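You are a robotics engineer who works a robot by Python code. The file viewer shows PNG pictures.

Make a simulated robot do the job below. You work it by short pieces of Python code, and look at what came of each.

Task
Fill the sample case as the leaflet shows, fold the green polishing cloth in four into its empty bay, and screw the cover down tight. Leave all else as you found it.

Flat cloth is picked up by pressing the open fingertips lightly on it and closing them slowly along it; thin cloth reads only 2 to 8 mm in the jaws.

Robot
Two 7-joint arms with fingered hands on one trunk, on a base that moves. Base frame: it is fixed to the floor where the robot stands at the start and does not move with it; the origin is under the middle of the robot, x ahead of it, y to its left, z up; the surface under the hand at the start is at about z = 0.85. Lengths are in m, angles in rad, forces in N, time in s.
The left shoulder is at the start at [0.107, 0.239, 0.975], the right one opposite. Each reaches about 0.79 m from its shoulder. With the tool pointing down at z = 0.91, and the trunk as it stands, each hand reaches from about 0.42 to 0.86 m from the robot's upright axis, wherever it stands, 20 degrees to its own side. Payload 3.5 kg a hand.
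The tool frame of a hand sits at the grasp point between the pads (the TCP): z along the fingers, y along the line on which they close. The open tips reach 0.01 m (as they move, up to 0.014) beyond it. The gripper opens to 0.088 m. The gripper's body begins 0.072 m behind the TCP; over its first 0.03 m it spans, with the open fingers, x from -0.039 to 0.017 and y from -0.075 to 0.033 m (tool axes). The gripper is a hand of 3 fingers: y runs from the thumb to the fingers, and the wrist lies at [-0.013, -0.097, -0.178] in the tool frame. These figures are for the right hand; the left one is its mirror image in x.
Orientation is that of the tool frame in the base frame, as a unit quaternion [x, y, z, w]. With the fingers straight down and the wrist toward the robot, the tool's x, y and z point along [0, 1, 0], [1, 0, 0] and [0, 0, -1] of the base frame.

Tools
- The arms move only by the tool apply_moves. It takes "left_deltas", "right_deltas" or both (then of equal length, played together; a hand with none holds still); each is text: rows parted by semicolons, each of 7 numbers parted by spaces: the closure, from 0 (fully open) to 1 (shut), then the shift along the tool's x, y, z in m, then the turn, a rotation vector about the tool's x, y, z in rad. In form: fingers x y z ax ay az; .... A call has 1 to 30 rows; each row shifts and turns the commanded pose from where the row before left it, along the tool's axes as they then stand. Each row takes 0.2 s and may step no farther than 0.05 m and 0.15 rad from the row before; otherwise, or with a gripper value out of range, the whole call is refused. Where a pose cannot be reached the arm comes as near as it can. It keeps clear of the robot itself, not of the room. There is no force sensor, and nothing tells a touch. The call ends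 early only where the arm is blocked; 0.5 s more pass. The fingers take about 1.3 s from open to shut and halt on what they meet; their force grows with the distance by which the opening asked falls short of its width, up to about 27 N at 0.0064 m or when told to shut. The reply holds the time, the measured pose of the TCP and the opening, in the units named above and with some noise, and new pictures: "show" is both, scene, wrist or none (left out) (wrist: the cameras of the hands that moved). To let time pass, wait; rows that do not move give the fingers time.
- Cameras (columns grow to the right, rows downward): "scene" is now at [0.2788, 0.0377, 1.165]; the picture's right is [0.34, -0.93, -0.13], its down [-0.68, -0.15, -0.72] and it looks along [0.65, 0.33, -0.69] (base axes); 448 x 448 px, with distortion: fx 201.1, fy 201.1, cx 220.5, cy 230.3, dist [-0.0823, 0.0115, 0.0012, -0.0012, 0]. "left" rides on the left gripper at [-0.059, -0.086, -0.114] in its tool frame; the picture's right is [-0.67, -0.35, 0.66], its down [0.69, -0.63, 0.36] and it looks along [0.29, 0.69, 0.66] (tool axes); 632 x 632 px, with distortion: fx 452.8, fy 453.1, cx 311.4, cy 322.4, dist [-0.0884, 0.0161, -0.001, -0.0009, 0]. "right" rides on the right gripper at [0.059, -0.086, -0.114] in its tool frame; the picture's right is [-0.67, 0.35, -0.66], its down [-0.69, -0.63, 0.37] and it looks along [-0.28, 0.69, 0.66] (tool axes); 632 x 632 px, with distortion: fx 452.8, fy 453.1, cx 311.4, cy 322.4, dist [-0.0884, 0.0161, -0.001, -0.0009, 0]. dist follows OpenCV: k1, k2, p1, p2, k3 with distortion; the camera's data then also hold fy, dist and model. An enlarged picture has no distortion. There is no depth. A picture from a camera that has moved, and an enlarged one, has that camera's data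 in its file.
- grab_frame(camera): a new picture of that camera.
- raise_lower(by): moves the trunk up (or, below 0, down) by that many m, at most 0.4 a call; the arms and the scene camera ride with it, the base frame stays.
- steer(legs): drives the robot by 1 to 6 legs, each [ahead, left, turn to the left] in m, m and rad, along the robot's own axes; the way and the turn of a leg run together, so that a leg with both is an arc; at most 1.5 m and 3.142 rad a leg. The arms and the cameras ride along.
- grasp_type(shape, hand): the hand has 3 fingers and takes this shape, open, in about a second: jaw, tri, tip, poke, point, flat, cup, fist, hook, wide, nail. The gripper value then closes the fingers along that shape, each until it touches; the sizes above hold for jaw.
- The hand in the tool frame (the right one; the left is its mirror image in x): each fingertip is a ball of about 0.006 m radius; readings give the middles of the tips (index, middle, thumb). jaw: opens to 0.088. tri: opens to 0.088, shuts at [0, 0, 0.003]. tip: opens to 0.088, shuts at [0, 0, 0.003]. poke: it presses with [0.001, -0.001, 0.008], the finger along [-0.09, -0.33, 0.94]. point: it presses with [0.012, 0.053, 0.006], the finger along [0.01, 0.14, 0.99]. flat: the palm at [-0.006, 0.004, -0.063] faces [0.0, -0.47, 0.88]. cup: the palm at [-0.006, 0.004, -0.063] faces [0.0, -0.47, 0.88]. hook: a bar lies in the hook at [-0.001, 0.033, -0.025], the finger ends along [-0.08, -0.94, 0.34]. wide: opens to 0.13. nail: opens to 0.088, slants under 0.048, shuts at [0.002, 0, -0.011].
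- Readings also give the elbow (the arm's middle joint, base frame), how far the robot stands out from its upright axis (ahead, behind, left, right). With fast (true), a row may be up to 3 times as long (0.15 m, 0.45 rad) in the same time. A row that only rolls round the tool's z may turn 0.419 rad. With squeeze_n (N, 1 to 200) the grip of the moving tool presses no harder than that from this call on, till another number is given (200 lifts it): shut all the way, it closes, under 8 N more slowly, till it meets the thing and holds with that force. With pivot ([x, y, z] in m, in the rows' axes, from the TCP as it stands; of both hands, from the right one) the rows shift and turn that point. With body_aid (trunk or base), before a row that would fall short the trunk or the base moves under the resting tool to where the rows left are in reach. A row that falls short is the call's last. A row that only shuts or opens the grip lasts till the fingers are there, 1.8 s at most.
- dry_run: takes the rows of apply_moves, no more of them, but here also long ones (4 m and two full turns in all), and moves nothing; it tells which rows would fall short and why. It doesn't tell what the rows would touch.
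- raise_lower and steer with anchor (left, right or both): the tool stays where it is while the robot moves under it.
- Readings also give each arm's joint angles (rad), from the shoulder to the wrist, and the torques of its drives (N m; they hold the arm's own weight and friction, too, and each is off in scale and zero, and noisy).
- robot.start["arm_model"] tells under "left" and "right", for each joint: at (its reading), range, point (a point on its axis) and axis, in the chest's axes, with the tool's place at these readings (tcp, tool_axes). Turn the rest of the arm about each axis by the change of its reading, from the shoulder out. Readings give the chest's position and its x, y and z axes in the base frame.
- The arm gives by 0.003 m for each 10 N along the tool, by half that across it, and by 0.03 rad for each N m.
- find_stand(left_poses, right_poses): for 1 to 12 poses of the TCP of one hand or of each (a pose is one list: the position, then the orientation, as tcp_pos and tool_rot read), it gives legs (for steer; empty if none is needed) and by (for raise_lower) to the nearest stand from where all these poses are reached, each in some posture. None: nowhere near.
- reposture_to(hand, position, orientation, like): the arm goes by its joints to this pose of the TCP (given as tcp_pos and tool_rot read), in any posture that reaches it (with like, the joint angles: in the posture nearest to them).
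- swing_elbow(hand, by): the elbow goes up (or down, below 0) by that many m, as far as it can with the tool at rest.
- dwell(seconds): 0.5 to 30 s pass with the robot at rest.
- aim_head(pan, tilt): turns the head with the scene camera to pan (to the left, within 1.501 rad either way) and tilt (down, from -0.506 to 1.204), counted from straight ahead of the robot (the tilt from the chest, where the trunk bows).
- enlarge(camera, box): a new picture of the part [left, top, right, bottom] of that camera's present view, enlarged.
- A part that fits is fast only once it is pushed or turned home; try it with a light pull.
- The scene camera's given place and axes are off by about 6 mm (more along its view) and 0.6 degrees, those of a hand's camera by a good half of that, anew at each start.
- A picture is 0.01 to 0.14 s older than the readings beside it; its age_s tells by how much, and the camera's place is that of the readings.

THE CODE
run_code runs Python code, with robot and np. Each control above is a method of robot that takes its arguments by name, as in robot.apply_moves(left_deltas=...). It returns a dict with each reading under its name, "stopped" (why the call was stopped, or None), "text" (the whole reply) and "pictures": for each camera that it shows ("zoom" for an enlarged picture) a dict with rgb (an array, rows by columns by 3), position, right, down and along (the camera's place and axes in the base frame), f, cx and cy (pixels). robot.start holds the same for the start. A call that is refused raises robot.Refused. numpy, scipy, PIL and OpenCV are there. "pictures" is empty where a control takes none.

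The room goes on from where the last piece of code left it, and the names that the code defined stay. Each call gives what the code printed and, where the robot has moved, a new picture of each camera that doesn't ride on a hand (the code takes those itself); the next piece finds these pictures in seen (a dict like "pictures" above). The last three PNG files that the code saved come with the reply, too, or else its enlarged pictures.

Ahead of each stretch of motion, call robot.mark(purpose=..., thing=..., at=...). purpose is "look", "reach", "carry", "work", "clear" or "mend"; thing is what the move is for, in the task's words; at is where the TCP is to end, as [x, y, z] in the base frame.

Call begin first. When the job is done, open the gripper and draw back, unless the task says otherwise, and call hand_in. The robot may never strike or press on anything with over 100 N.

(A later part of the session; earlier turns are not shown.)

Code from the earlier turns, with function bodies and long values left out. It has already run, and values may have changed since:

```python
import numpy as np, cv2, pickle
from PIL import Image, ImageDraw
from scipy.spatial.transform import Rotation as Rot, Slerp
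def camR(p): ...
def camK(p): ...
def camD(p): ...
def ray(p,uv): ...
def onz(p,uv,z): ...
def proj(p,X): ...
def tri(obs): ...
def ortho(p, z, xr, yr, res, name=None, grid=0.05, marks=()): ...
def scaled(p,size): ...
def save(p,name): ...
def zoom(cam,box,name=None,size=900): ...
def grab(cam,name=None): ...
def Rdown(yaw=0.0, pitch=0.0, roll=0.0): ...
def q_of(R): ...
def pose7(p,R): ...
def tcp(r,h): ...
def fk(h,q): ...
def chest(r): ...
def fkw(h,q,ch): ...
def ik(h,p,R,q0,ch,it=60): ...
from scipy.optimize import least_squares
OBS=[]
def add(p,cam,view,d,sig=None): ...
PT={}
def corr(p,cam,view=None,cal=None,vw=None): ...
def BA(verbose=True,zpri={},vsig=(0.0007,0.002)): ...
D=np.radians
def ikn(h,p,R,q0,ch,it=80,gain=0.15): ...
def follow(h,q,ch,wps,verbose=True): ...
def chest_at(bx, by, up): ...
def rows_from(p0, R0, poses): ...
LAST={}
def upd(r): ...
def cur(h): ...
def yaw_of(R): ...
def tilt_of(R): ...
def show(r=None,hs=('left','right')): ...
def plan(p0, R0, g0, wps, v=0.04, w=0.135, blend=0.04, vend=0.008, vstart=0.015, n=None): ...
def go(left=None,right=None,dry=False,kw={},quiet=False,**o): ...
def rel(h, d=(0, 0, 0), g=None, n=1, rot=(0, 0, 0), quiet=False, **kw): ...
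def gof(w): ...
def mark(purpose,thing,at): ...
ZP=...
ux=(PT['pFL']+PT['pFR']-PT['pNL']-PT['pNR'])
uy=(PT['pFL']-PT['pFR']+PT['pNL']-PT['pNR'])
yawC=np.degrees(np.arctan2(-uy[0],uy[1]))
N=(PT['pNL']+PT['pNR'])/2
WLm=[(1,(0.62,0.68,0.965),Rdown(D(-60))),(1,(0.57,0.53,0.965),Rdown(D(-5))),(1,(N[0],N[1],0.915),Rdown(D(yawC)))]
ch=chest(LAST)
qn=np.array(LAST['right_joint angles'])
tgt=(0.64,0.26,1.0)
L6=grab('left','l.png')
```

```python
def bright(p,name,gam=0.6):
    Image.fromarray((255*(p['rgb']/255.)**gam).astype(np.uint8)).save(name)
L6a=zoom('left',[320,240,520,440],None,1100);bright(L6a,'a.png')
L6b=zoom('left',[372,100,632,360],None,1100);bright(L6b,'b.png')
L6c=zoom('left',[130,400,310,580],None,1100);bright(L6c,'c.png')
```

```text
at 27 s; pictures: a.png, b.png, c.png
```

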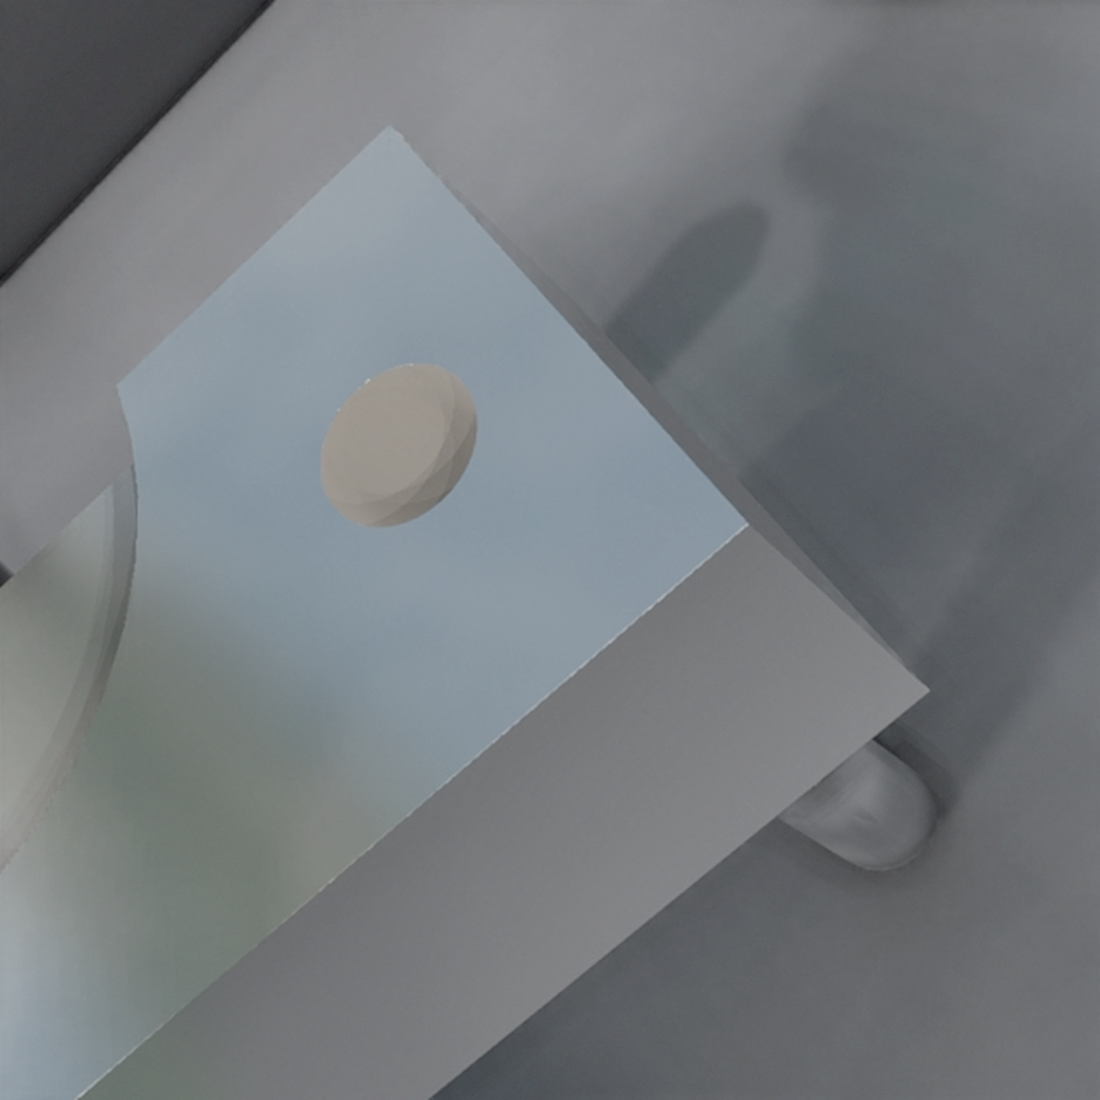

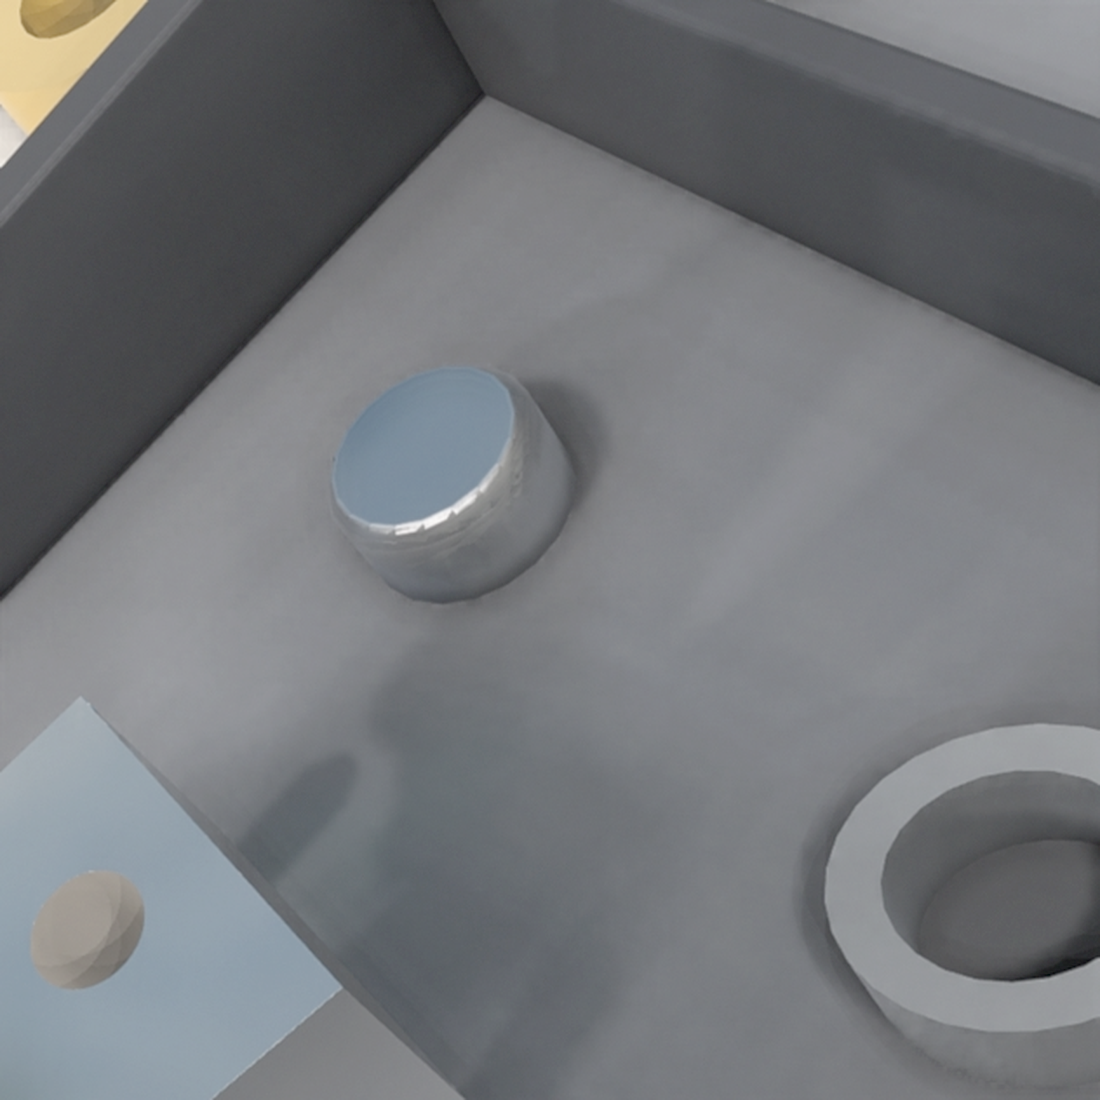

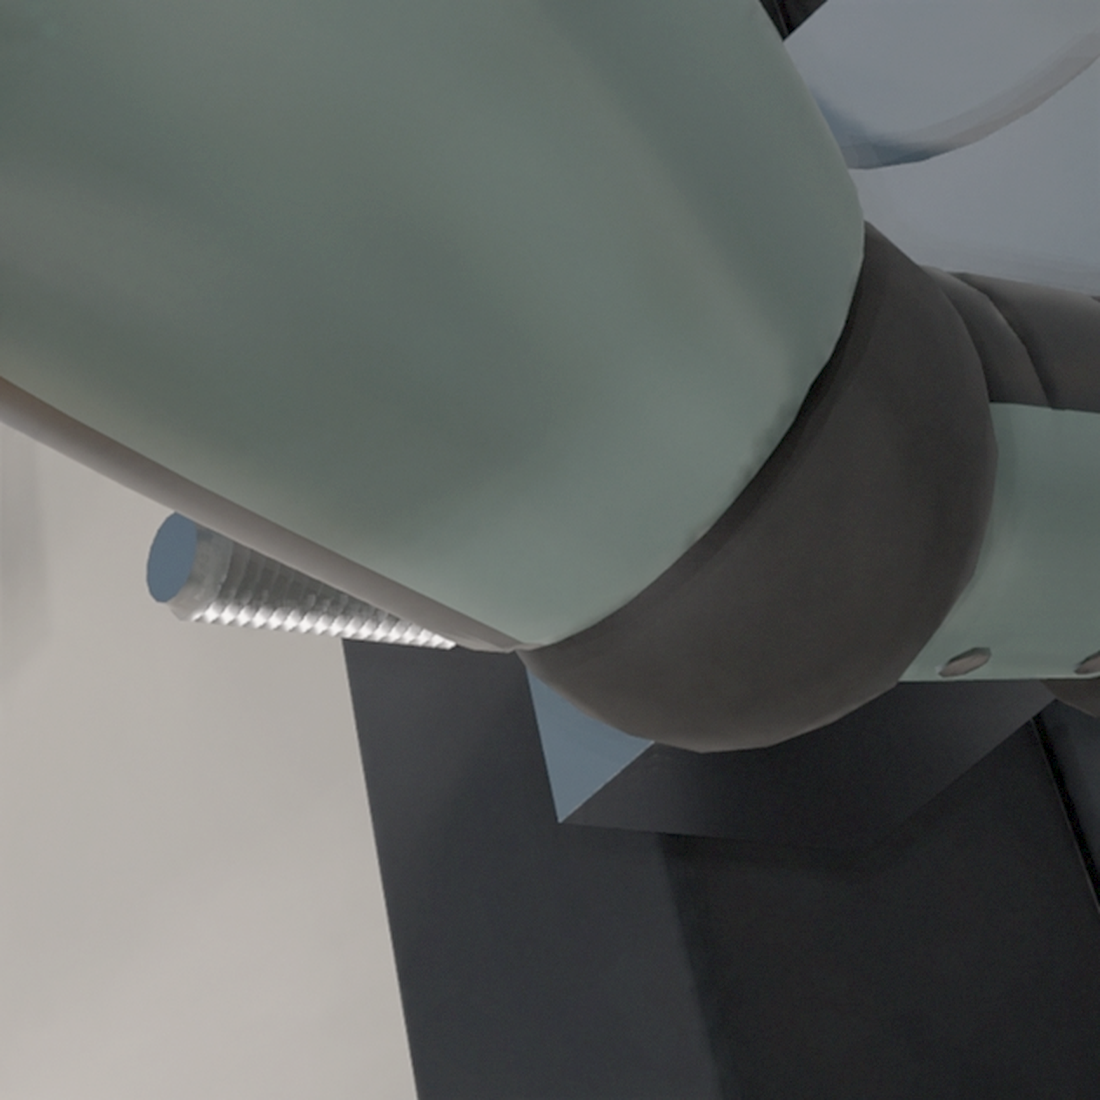

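```python
add(L6b,'left','L6',dict(peg=(424,447),divF=(484,96),sock=(1027,877)),2)
add(L6c,'left','L6',dict(studL=(171,557)),2.5)
add(L6,'left','L6',dict(ring=(392.5,80),nut2=(271,235.5)),1.5)
BA(zpri=ZP,vsig=(0.001,0.002))
for n in 'pFL pFR pNL pNR sock peg studL'.split(): print(n,PT[n])
def fitpose(obs,p0,R0,prior=None):
    # obs: (pic,model point,uv)
    def res(x):
        R=Rot.from_rotvec(x[3:]).as_matrix()@R0
        o=[proj(p,np.array(p0)+x[:3]+R@np.array(m))-uv for p,m,uv in obs]
        if prior is not None:o.append(x/prior)
        return np.concatenate(o)
    s=least_squares(res,np.zeros(6),x_scale=1e-3)
    print('fit residuals',np.round(s.fun[:2*len(obs)],1))
    return np.array(p0)+s.x[:3],Rot.from_rotvec(s.x[3:]).as_matrix()@R0
def Rz(d):return Rot.from_euler('z',D(d)).as_matrix()
# jaw frame: x toward the recess, y along its length, origin top centre
HL,HW,HH=0.048,0.018,0.0238
qa,qc=corr(L6a,'left','L6'),corr(L6c,'left','L6')
pj,Rj=fitpose([(qa,(HW,-HL,0),(391,126)),(qa,(-HW,-HL,0),(747,524)),(qa,(-HW,-HL,-HH),(930,690)),(qa,(0,-0.037,0),(399,445)),(qa,(HW,-0.0257,0),(116,386)),(qc,(-HW,HL,0),(560,822)),(qc,(-HW,HL,-HH),(878,848))],(0.566,0.508,0.925),Rz(3))
print(pj,Rot.from_matrix(Rj).as_euler('xyz',degrees=True))
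for s,n in((1,'pNL'),(-1,'pNR')):
    h=pj+Rj@[0,s*0.037,-HH];print(n,h,PT[n]-h)
print('pNR base px',proj(qa,[PT['pNR'][0],PT['pNR'][1],0.860]))
```

```text
scene [ 0.0017 -0.0021 -0.0011  0.0046 -0.0085 -0.0055]
left [ 0.0015 -0.0002  0.0032  0.0022  0.0017  0.0014]
right [-0.0001 -0.0031  0.0016  0.0001 -0.003  -0.0011]
L0 [-0.0004  0.0004 -0.0011 -0.0021 -0.0037 -0.0004]
L1 [-0.      0.      0.0001  0.0008 -0.0003  0.0003]
L3 [ 0.0004 -0.0002  0.0005 -0.0004  0.003   0.0003]
L6 [ 0.0003 -0.0003  0.0005  0.0021  0.001  -0.    ]
R0 [ 0.0004 -0.0003 -0.0001  0.0002  0.0002  0.0007]
R1 [-0.0004 -0.      0.0002 -0.0002 -0.0007 -0.0008]
S1 [-0.0001  0.      0.0004  0.0001 -0.0002 -0.0004]
S2 [ 0.0001 -0.0001 -0.0004  0.0002 -0.0003  0.0001]
  res L0 bF [-2.8  1.2]
pFL [0.6049 0.5475 0.8755]
pFR [0.6088 0.4738 0.8754]
pNL [0.5612 0.545  0.8755]
pNR [0.5649 0.4714 0.8755]
sock [0.5514 0.4186 0.8736]
peg [0.6279 0.4226 0.8728]
studL [0.581  0.589  0.9251]
fit residuals [-0.8 -2.  -0.4  0.6  1.7 -0.1 -2.3  0.4  1.7  0.4  5.3 -1.  -5.7  1.7]
[0.566  0.507  0.9252] [1.7455 0.8087 3.0973]
pNL [0.5636 0.5446 0.9026] [-0.0024  0.0004 -0.0271]
pNR [0.5676 0.4708 0.9003] [-0.0027  0.0006 -0.0248]
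pNR base px [882.9622 819.1537]
at 27 s; pictures: none, as the robot has not moved
```

```python
def objmove(h,po,Ro,pt,Rt,n=3,**kw):
    # move the held thing's frame from (po,Ro) to (pt,Rt), as a shift of the commanded pose
    p,R=cur(h);dR=Rt@Ro.T
    pn=np.array(pt)+dR@(p-po)
    return rel(h,d=pn-p,rot=Rot.from_matrix(dR).as_rotvec(),n=n,**kw)
N=(PT['pNL']+PT['pNR'])/2
mark('carry','soft jaw',(N[0],N[1],0.875))
objmove('left',pj,Rj,N+[0,0,HH+0.003],Rz(yawC),n=3)
L7=grab('left')
L7a=zoom('left',[320,240,520,440],None,1100);bright(L7a,'a.png')
L7b=zoom('left',[372,70,632,330],None,1100);bright(L7b,'b.png')
L7c=zoom('left',[90,380,330,620],None,1100);bright(L7c,'c.png')
```

```text
left [0.5642 0.5088 0.8954] yaw 2.60 lean [ 0.53 -1.77] open 0.0312 q [1.103, 0.583, -1.344, 2.155, 1.155, -2.107, 2.468] elb [0.4852, 0.8104, 1.0774]
t 27.7 stopped None base [0.1788, 0.4778, 0.012] chest [0.1763, 0.4763, 1.1985]
at 28 s; pictures: scene, a.png, b.png, c.png
```

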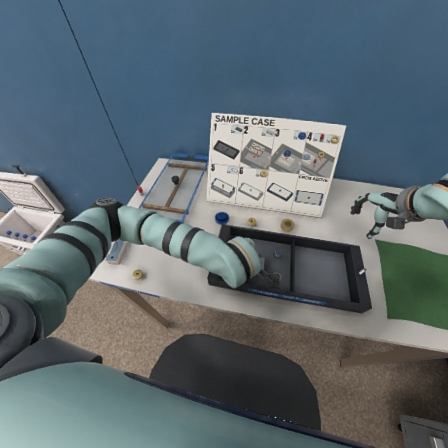

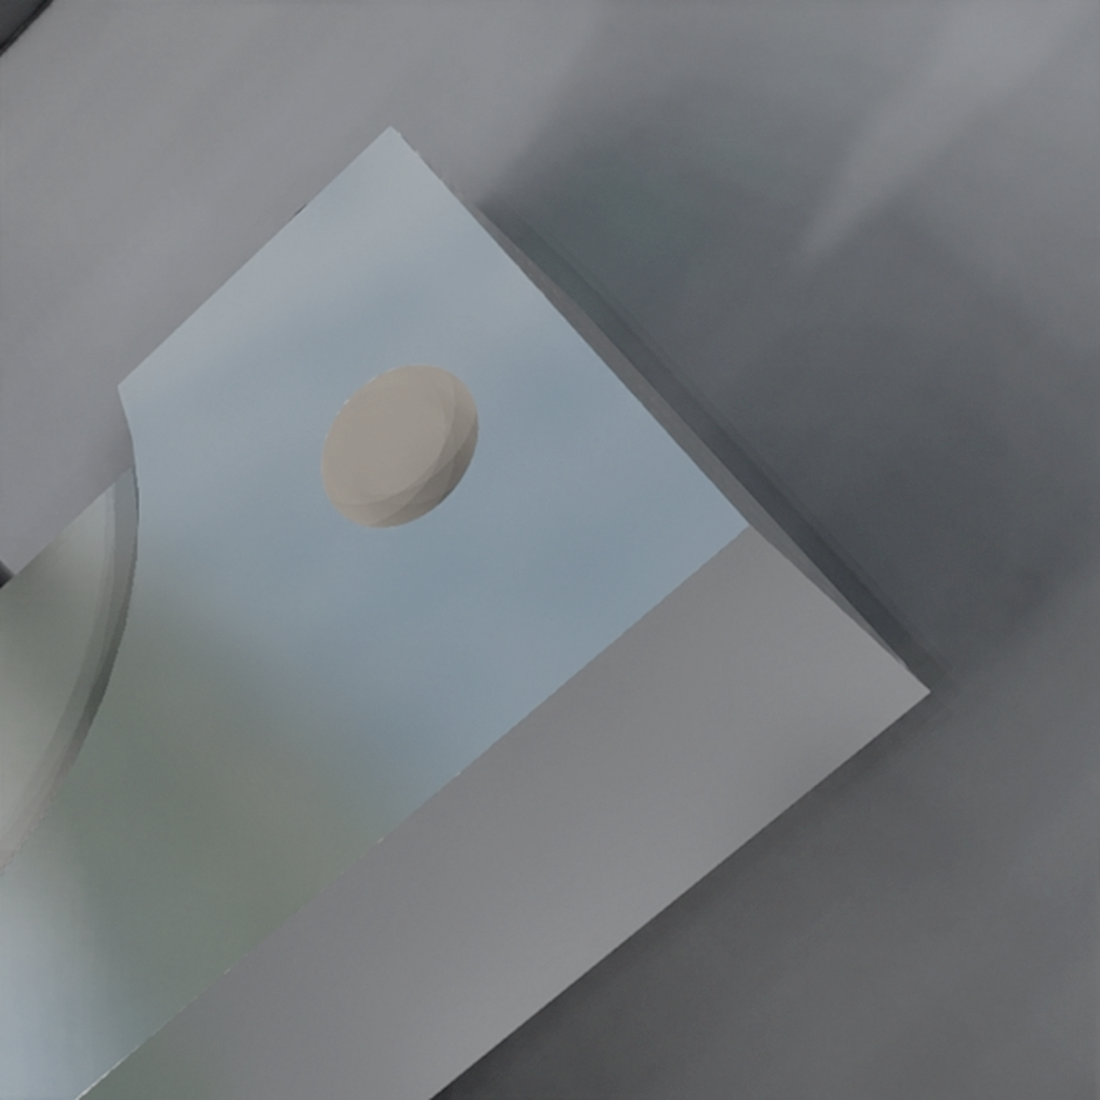

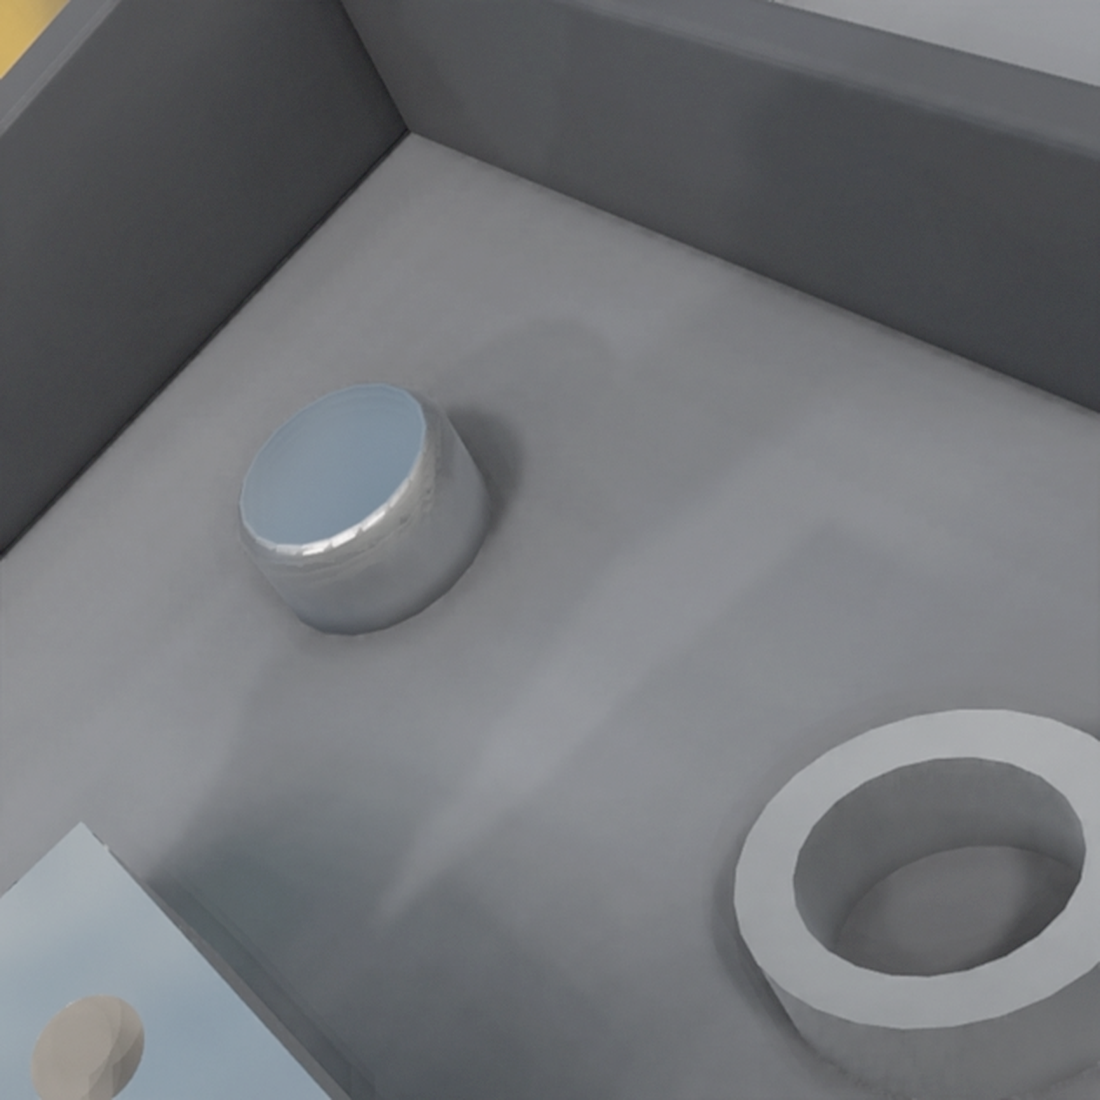

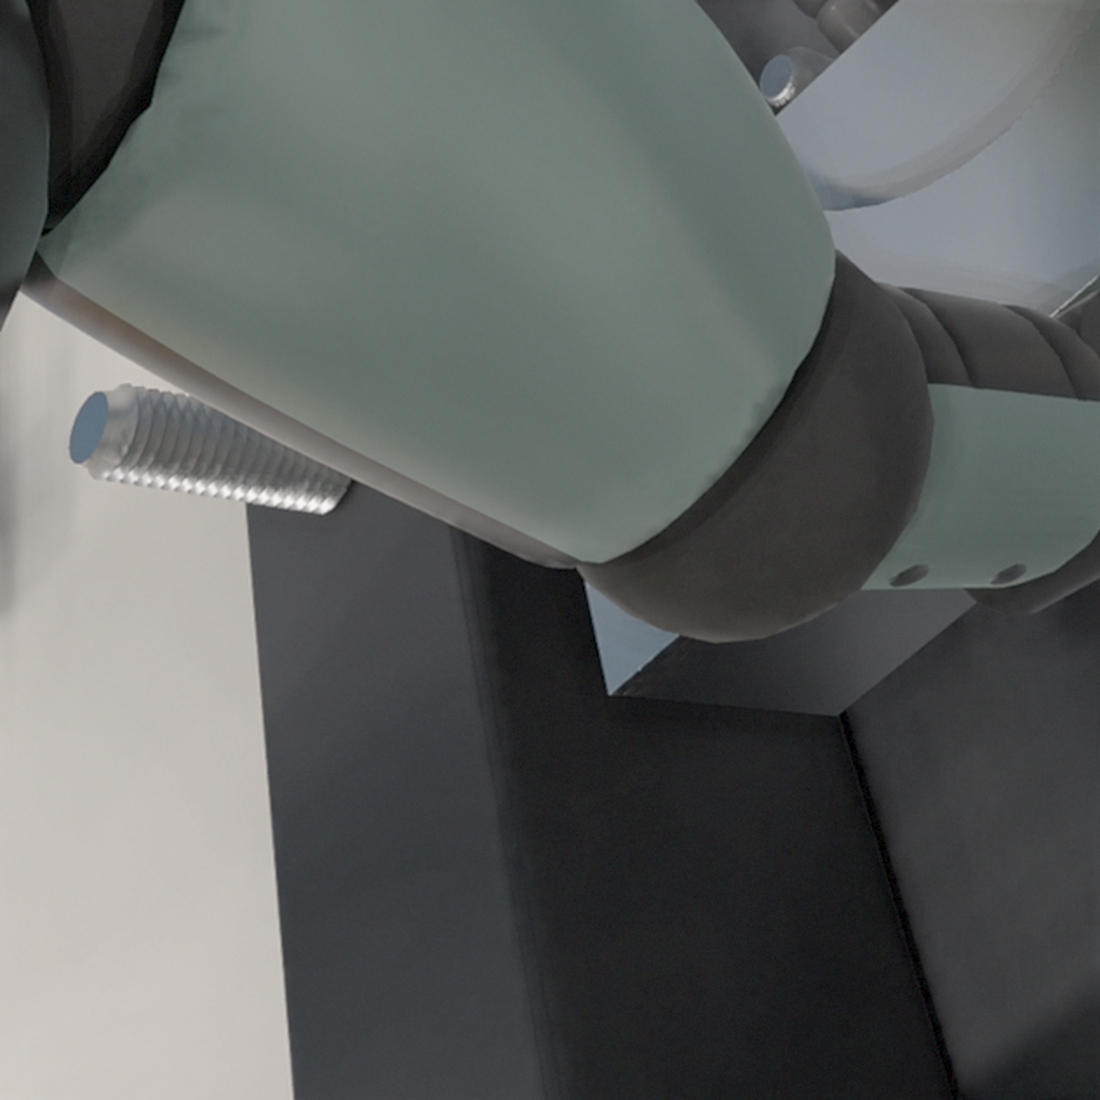

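```python
add(L7b,'left','L7',dict(peg=(334,465),divF=(410,131),sock=(939,867)),2)
add(L7c,'left','L7',dict(studL=(88,428),pFL=(777,76)),2)
BA(zpri=ZP,vsig=(0.001,0.002),verbose=False)
qa,qc=corr(L7a,'left','L7'),corr(L7c,'left','L7')
for o in OBS:
    if o[2]=='L7':print(o[3],proj(corr(o[0],o[1],o[2]),PT[o[3]])-o[4])
pj,Rj=fitpose([(qa,(HW,-HL,0),(391,126)),(qa,(-HW,-HL,0),(749,525)),(qa,(-HW,-HL,-HH),(931,691)),(qa,(0,-0.037,0),(400,446)),(qa,(HW,-0.0257,0),(117,387)),(qc,(-HW,HL,0),(609,695)),(qc,(-HW,HL,-HH),(839,715))],(0.566,0.508,0.90),Rz(3))
print(pj,Rot.from_matrix(Rj).as_euler('xyz',degrees=True))
for s,n in((1,'pNL'),(-1,'pNR')):
    h=pj+Rj@[0,s*0.037,-HH];print(n,h,PT[n]-h)
```

```text
peg [-1.1074  0.4979]
divF [-0.5016 -0.5392]
sock [ 0.7742 -0.428 ]
studL [ 0.5171 -0.8864]
pFL [-0.0081  1.8215]
fit residuals [ 0.3 -0.8  0.5  0.3 -0.2  0.3 -1.7 -0.1  0.8 -0.2  1.9 -0.5 -1.5  1.1]
[0.5626 0.5084 0.9046] [ 0.5208 -0.1258  2.7858]
pNL [0.5609 0.5456 0.8811] [ 0.0003 -0.0004 -0.0055]
pNR [0.5645 0.4716 0.8804] [ 0.0004 -0.0001 -0.0049]
at 28 s; pictures: none, as the robot has not moved
```

```python
rel('left',d=(0.0003,-0.0002,-0.0205),n=6)
L8a=zoom('left',[320,240,520,440],None,1100);bright(L8a,'a.png')
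L8=grab('left');bright(L8,'b.png')
print(LAST['left_fingertips'],LAST['left_joint torques'])
```

```text
left [0.5634 0.5098 0.8732] yaw 2.60 lean [ 0.53 -1.77] open 0.0312 q [1.068, 0.574, -1.375, 2.119, 1.073, -2.051, 2.436] elb [0.4795, 0.8094, 1.0657]
t 29.2 stopped None base [0.1788, 0.4778, 0.014] chest [0.1763, 0.4762, 1.1985]
[[-0.0051, 0.0207, 0.0042], [0.009, 0.0217, 0.0038], [0.0007, -0.0249, 0.0021]] [10.68, 1.91, 5.18, 2.86, -0.48, -0.19, 0.03]
at 29 s; pictures: scene, a.png, b.png
```

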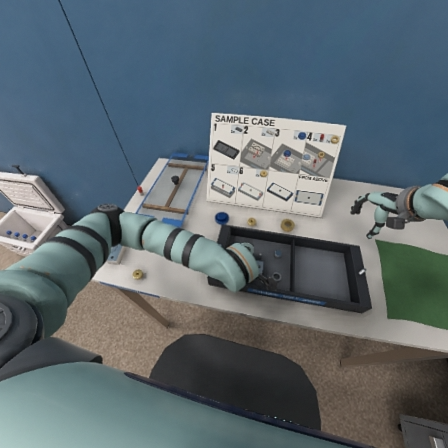

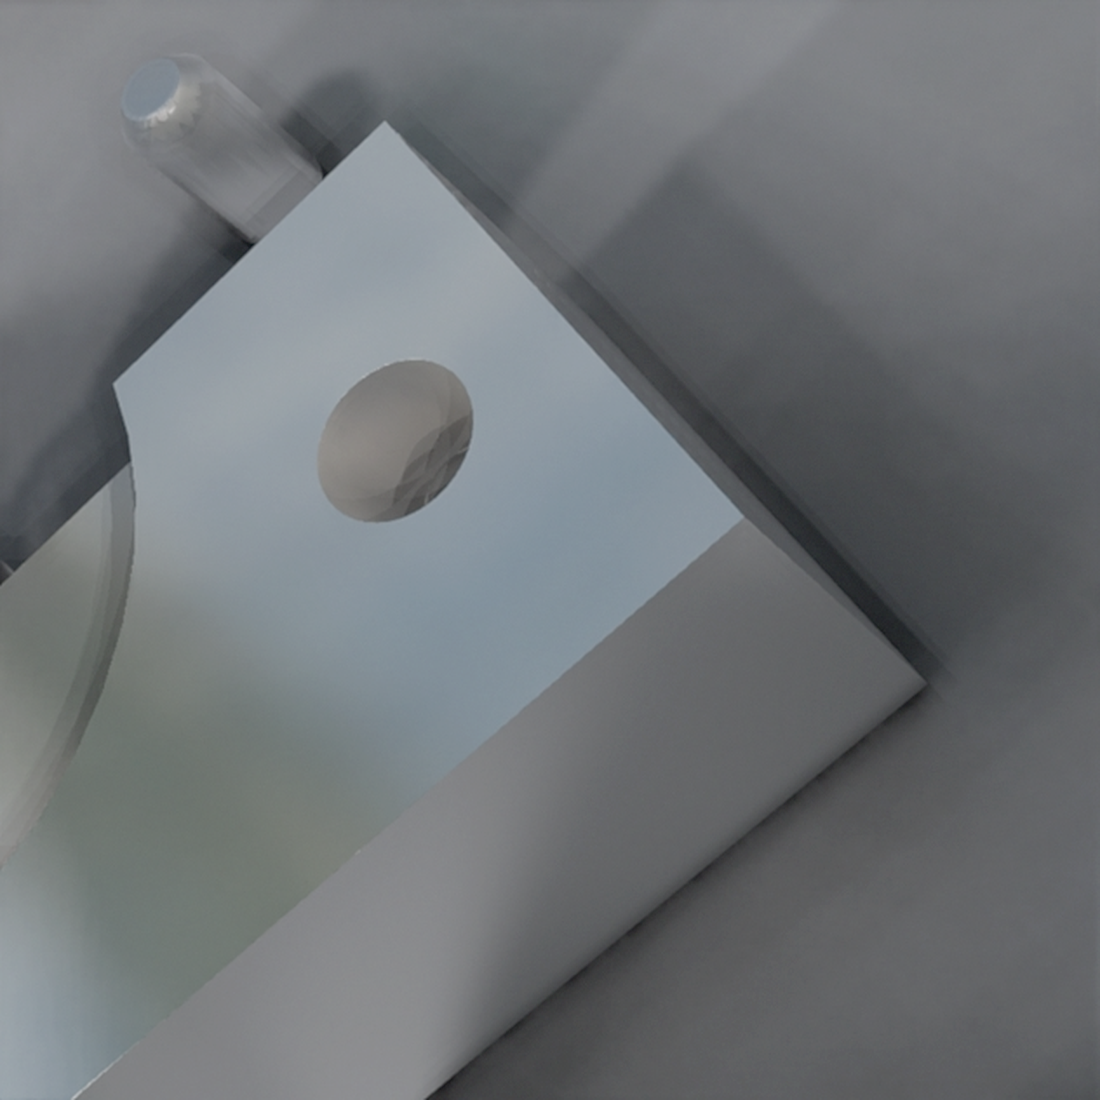

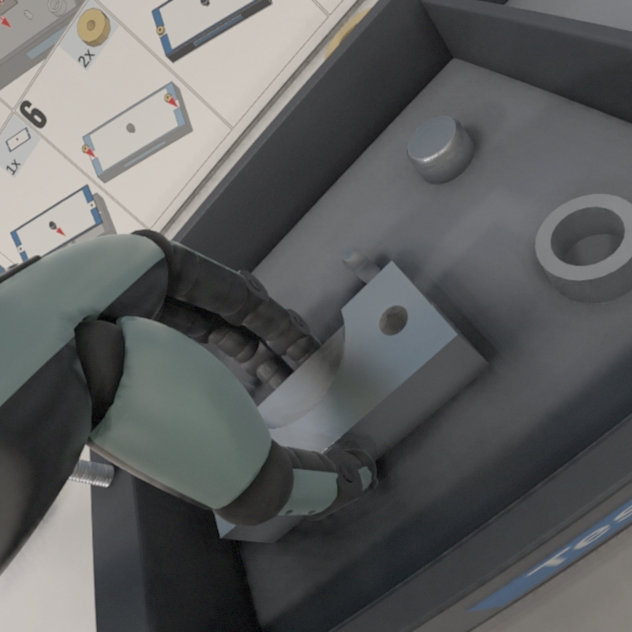

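```python
B=(PT['bF']+PT['bN'])/2;u=PT['bF']-PT['bN'];yawB=np.degrees(np.arctan2(u[1],u[0]))-90;print(B,yawB)
p0,R0_=cur('left')
W=[(0.4,(p0[0],p0[1],0.975),Rdown(D(0))),(0.36,(0.55,0.80,0.975),Rdown(D(-60))),(0.34,(B[0]-0.001,B[1],0.92),Rdown(D(yawB)))]
go(left=W+[(0.34,(B[0]-0.001,B[1],0.866),Rdown(D(yawB)))],dry=True)
mark('clear','soft jaw',(p0[0],p0[1],0.95))
rel('left',g=0.4)
```

```text
[0.5219 0.9128 0.8755] -78.61025375730969
18 rows
every row is in reach
left fingertips at the last pose, as now bent (base frame): [[0.519, 0.891, 0.861], [0.532, 0.894, 0.862], [0.514, 0.936, 0.863]]
left [0.5633 0.5099 0.8728] yaw 2.60 lean [ 0.53 -1.77] open 0.0518 q [1.066, 0.574, -1.375, 2.119, 1.07, -2.049, 2.435] elb [0.4795, 0.8094, 1.0657]
t 30.6 stopped None base [0.1788, 0.4778, 0.012] chest [0.176, 0.4763, 1.1985]
at 31 s; pictures: scene
```

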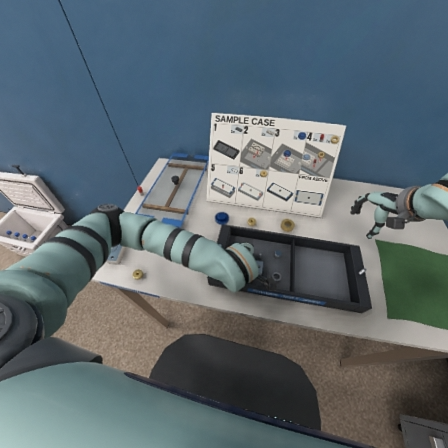

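```python
mark('reach','second soft jaw',(B[0],B[1],0.867))
go(left=W)
L9=grab('left','l.png')
S9=zoom('scene',[205,205,305,305],'a.png',1100)
L9a=zoom('left',[300,290,540,530],'b.png',1100)
```

```text
left [0.5199 0.9129 0.9201] yaw -78.29 lean [ 0.48 -0.18] open 0.0574 q [0.419, 1.768, -0.843, 1.735, 2.787, -1.112, -1.388] elb [0.2583, 1.0131, 1.2438]
t 35.2 stopped None base [0.1788, 0.4778, 0.012] chest [0.1762, 0.4789, 1.1992]
at 35 s; pictures: scene, l.png, a.png, b.png
```

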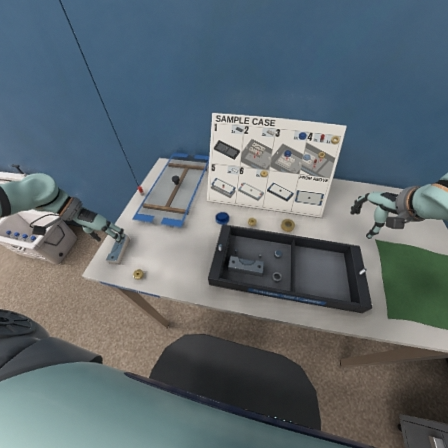

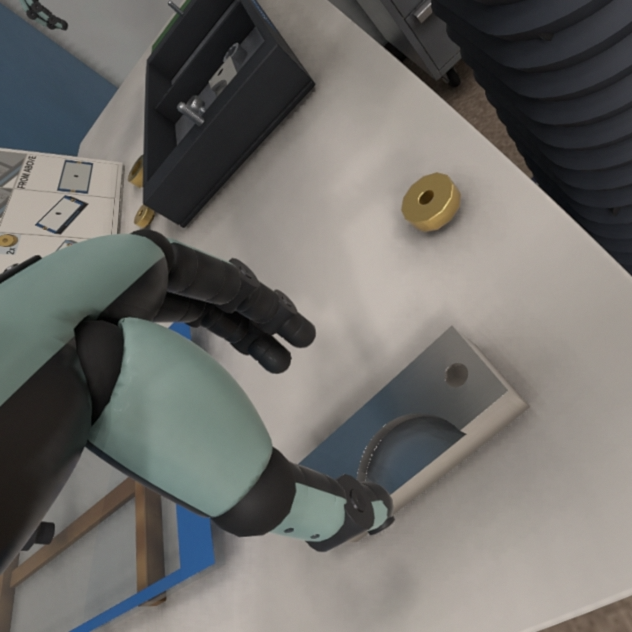

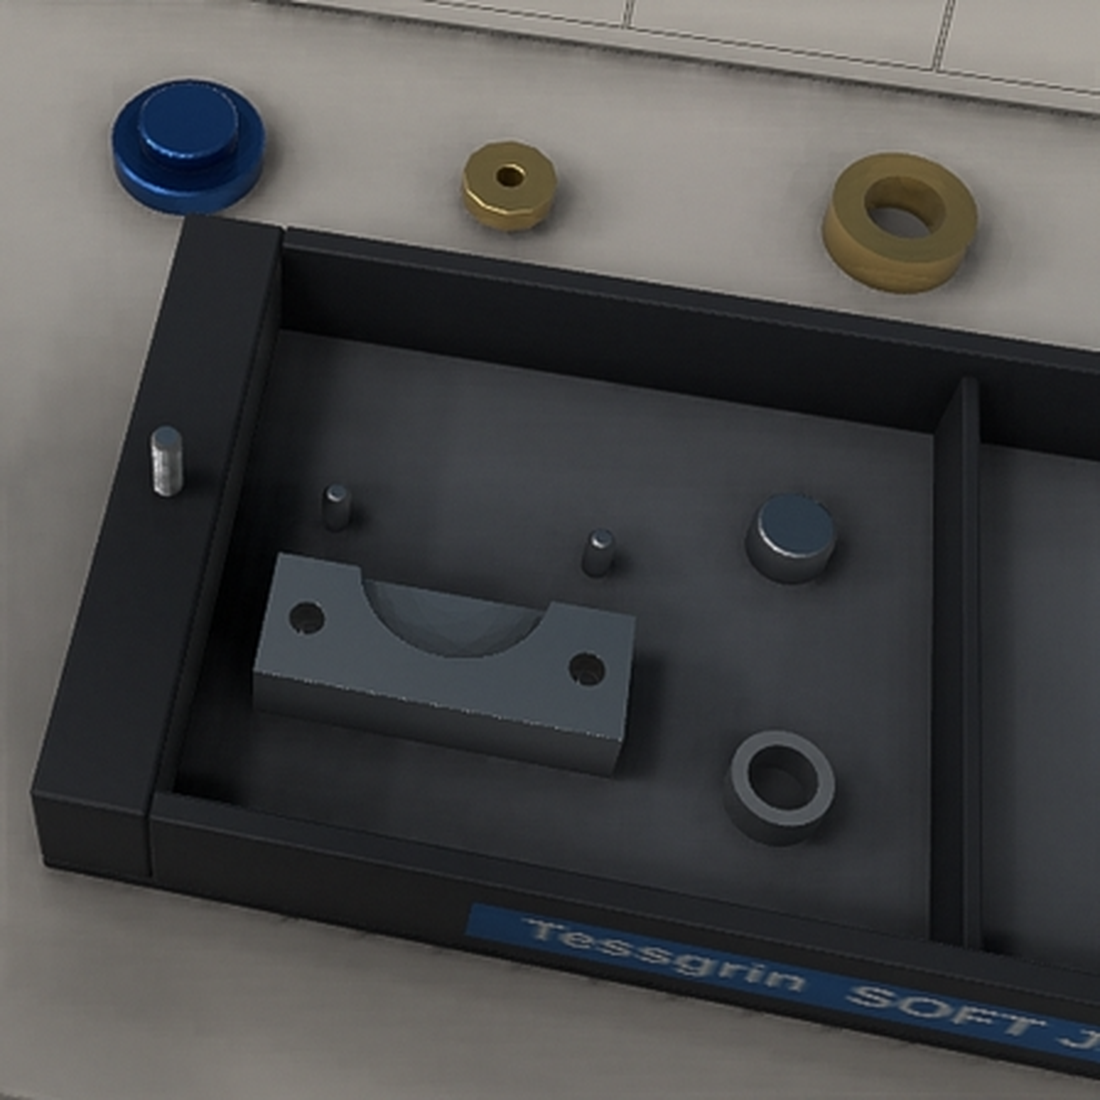

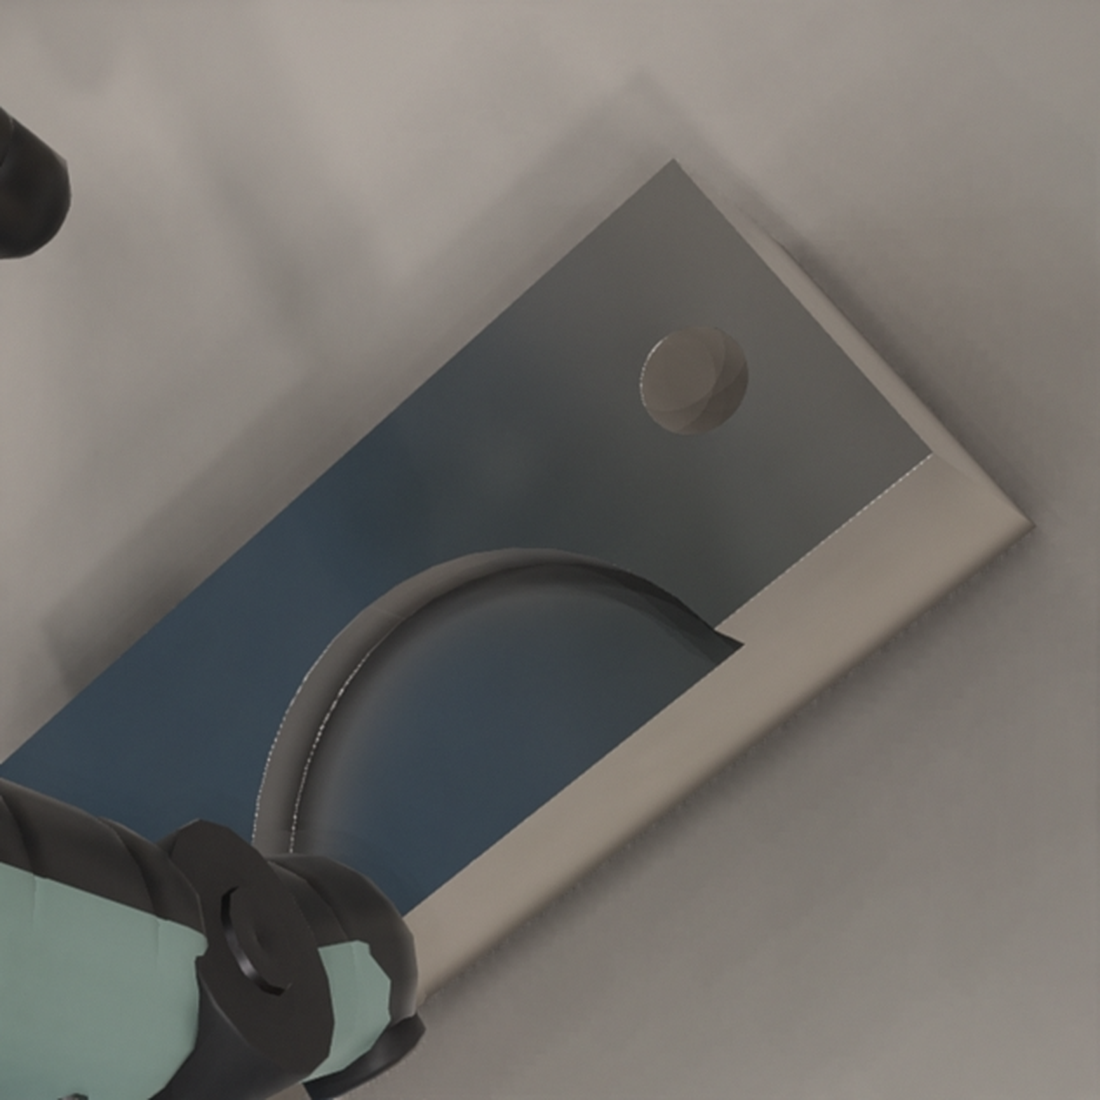

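```python
q=corr(L9a,'left')
pj,Rj=fitpose([(q,(-HW,HL,0),(674,158)),(q,(HW,HL,0),(932,455)),(q,(HW,HL,-HH),(1035,525)),(q,(0,0.037,0),(694,380)),(q,(HW,0.0257,0),(716,628))],(0.522,0.913,0.8755),Rz(101.4),prior=np.array([.01,.01,.01,.002,.002,.01]))
print(pj,Rot.from_matrix(Rj).as_euler('xyz',degrees=True))
add(L9a,'left','L9',dict(bNR=(674,158),bNL=(932,455),bN=(694,380)),2)
add(L9,'left','L9',dict(nut1=(426,197),studL=(183,106),cNL=(296,70)),1.5) if False else None
g=(B[0]-0.0005,B[1],0.8665)
go(left=[(0.4,g,Rdown(D(yawB)))],v=0.025)
r=rel('left',g=1.0,squeeze_n=6);print(r['left_fingertips'])
L10=grab('left','l.png')
```

```text
fit residuals [ 0.2  1.3  0.9 -2.   0.3  0.6  0.5  0.  -1.8  0.3]
[0.5222 0.9114 0.8755] [  0.0516   0.1034 101.2417]
left [0.52   0.914  0.8674] yaw -78.86 lean [0. 0.] open 0.0529 q [0.398, 1.63, -0.867, 1.653, 2.683, -1.08, -1.417] elb [0.2703, 1.0156, 1.2038]
t 36.4 stopped None base [0.1788, 0.4778, 0.012] chest [0.1763, 0.4791, 1.1992]
left [0.5208 0.913  0.8682] yaw -78.86 lean [0.11 0.01] open 0.0298 q [0.398, 1.632, -0.867, 1.655, 2.683, -1.079, -1.417] elb [0.2703, 1.0163, 1.2037]
t 38.0 stopped None base [0.1788, 0.4778, 0.012] chest [0.1762, 0.4787, 1.1992]
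[[-0.0047, 0.0212, 0.004], [0.0095, 0.0211, 0.0043], [0.0003, -0.0239, 0.0018]]
at 38 s; pictures: scene, l.png
```

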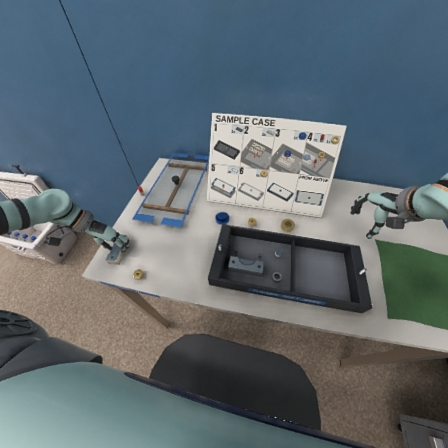

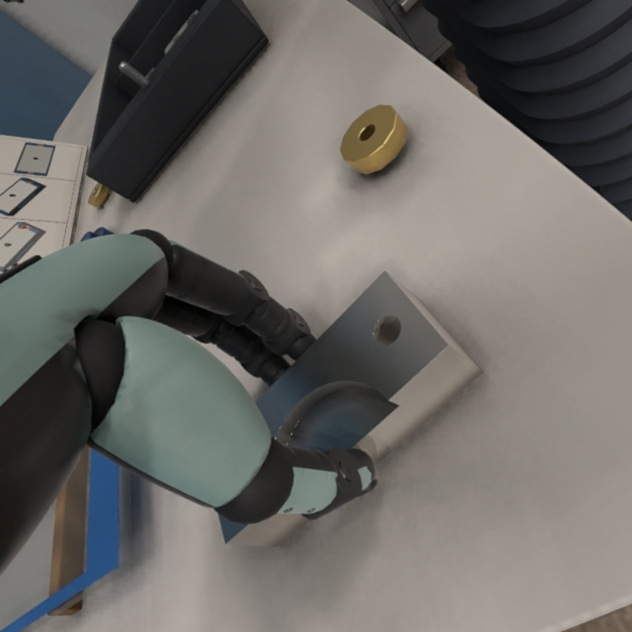

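```python
F=(PT['pFL']+PT['pFR'])/2
mark('carry','second soft jaw',(F[0],F[1],0.89))
r=rel('left',d=(0,0,0.025),n=3);print(r['left_fingertips'])
L10=grab('left','l.png')
```

```text
left [0.5173 0.913  0.8909] yaw -78.86 lean [0.1  0.13] open 0.03 q [0.396, 1.689, -0.845, 1.696, 2.719, -1.094, -1.398] elb [0.2662, 1.0161, 1.2214]
t 38.9 stopped None base [0.1788, 0.4778, 0.012] chest [0.1763, 0.4789, 1.1992]
[[-0.0063, 0.0207, 0.0041], [0.0095, 0.0211, 0.0043], [0.0003, -0.0239, 0.0018]]
at 39 s; pictures: scene, l.png
```

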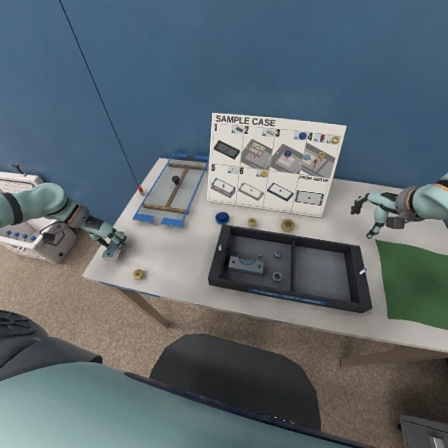

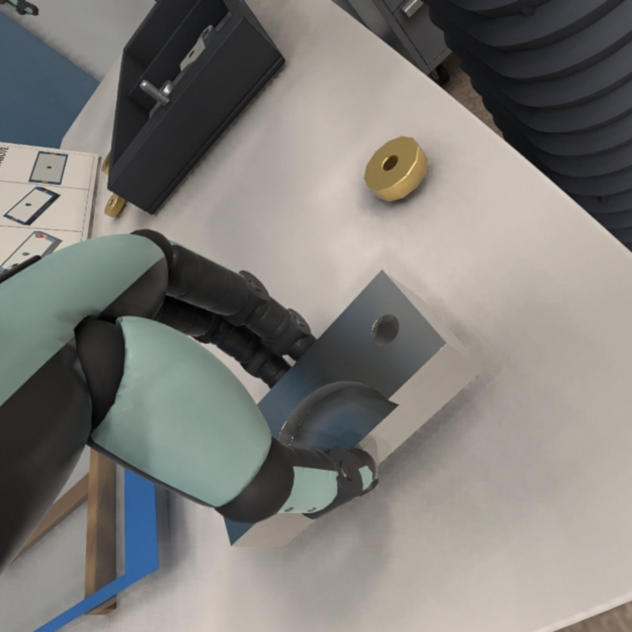

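```python
W=[(1,(0.52,0.90,0.965),Rdown(D(-72))),(1,(0.60,0.55,0.97),Rdown(D(-5))),(1,(F[0],F[1],0.912),Rdown(D(yawC)))]
go(left=W,v=0.033,w=0.11)
print(LAST['left_fingertips'])
L11=grab('left');bright(L11,'l.png')
L11a=zoom('left',[300,240,520,460],None,1100);bright(L11a,'a.png')
L11b=zoom('left',[372,100,632,360],None,1100)
L11c=zoom('left',[120,420,320,620],None,1100);bright(L11c,'c.png')
```

```text
left [0.6108 0.5101 0.9113] yaw 3.08 lean [-0.32 -0.01] open 0.0279 q [1.131, 0.579, -1.237, 2.023, 1.203, -2.047, 2.292] elb [0.4948, 0.8069, 1.0871]
t 43.5 stopped None base [0.1788, 0.4778, 0.012] chest [0.1766, 0.4767, 1.1994]
[[-0.0044, 0.0201, 0.0043], [0.0089, 0.0198, 0.0041], [0.0007, -0.0234, 0.0033]]
at 44 s; pictures: scene, l.png, a.png, c.png
```

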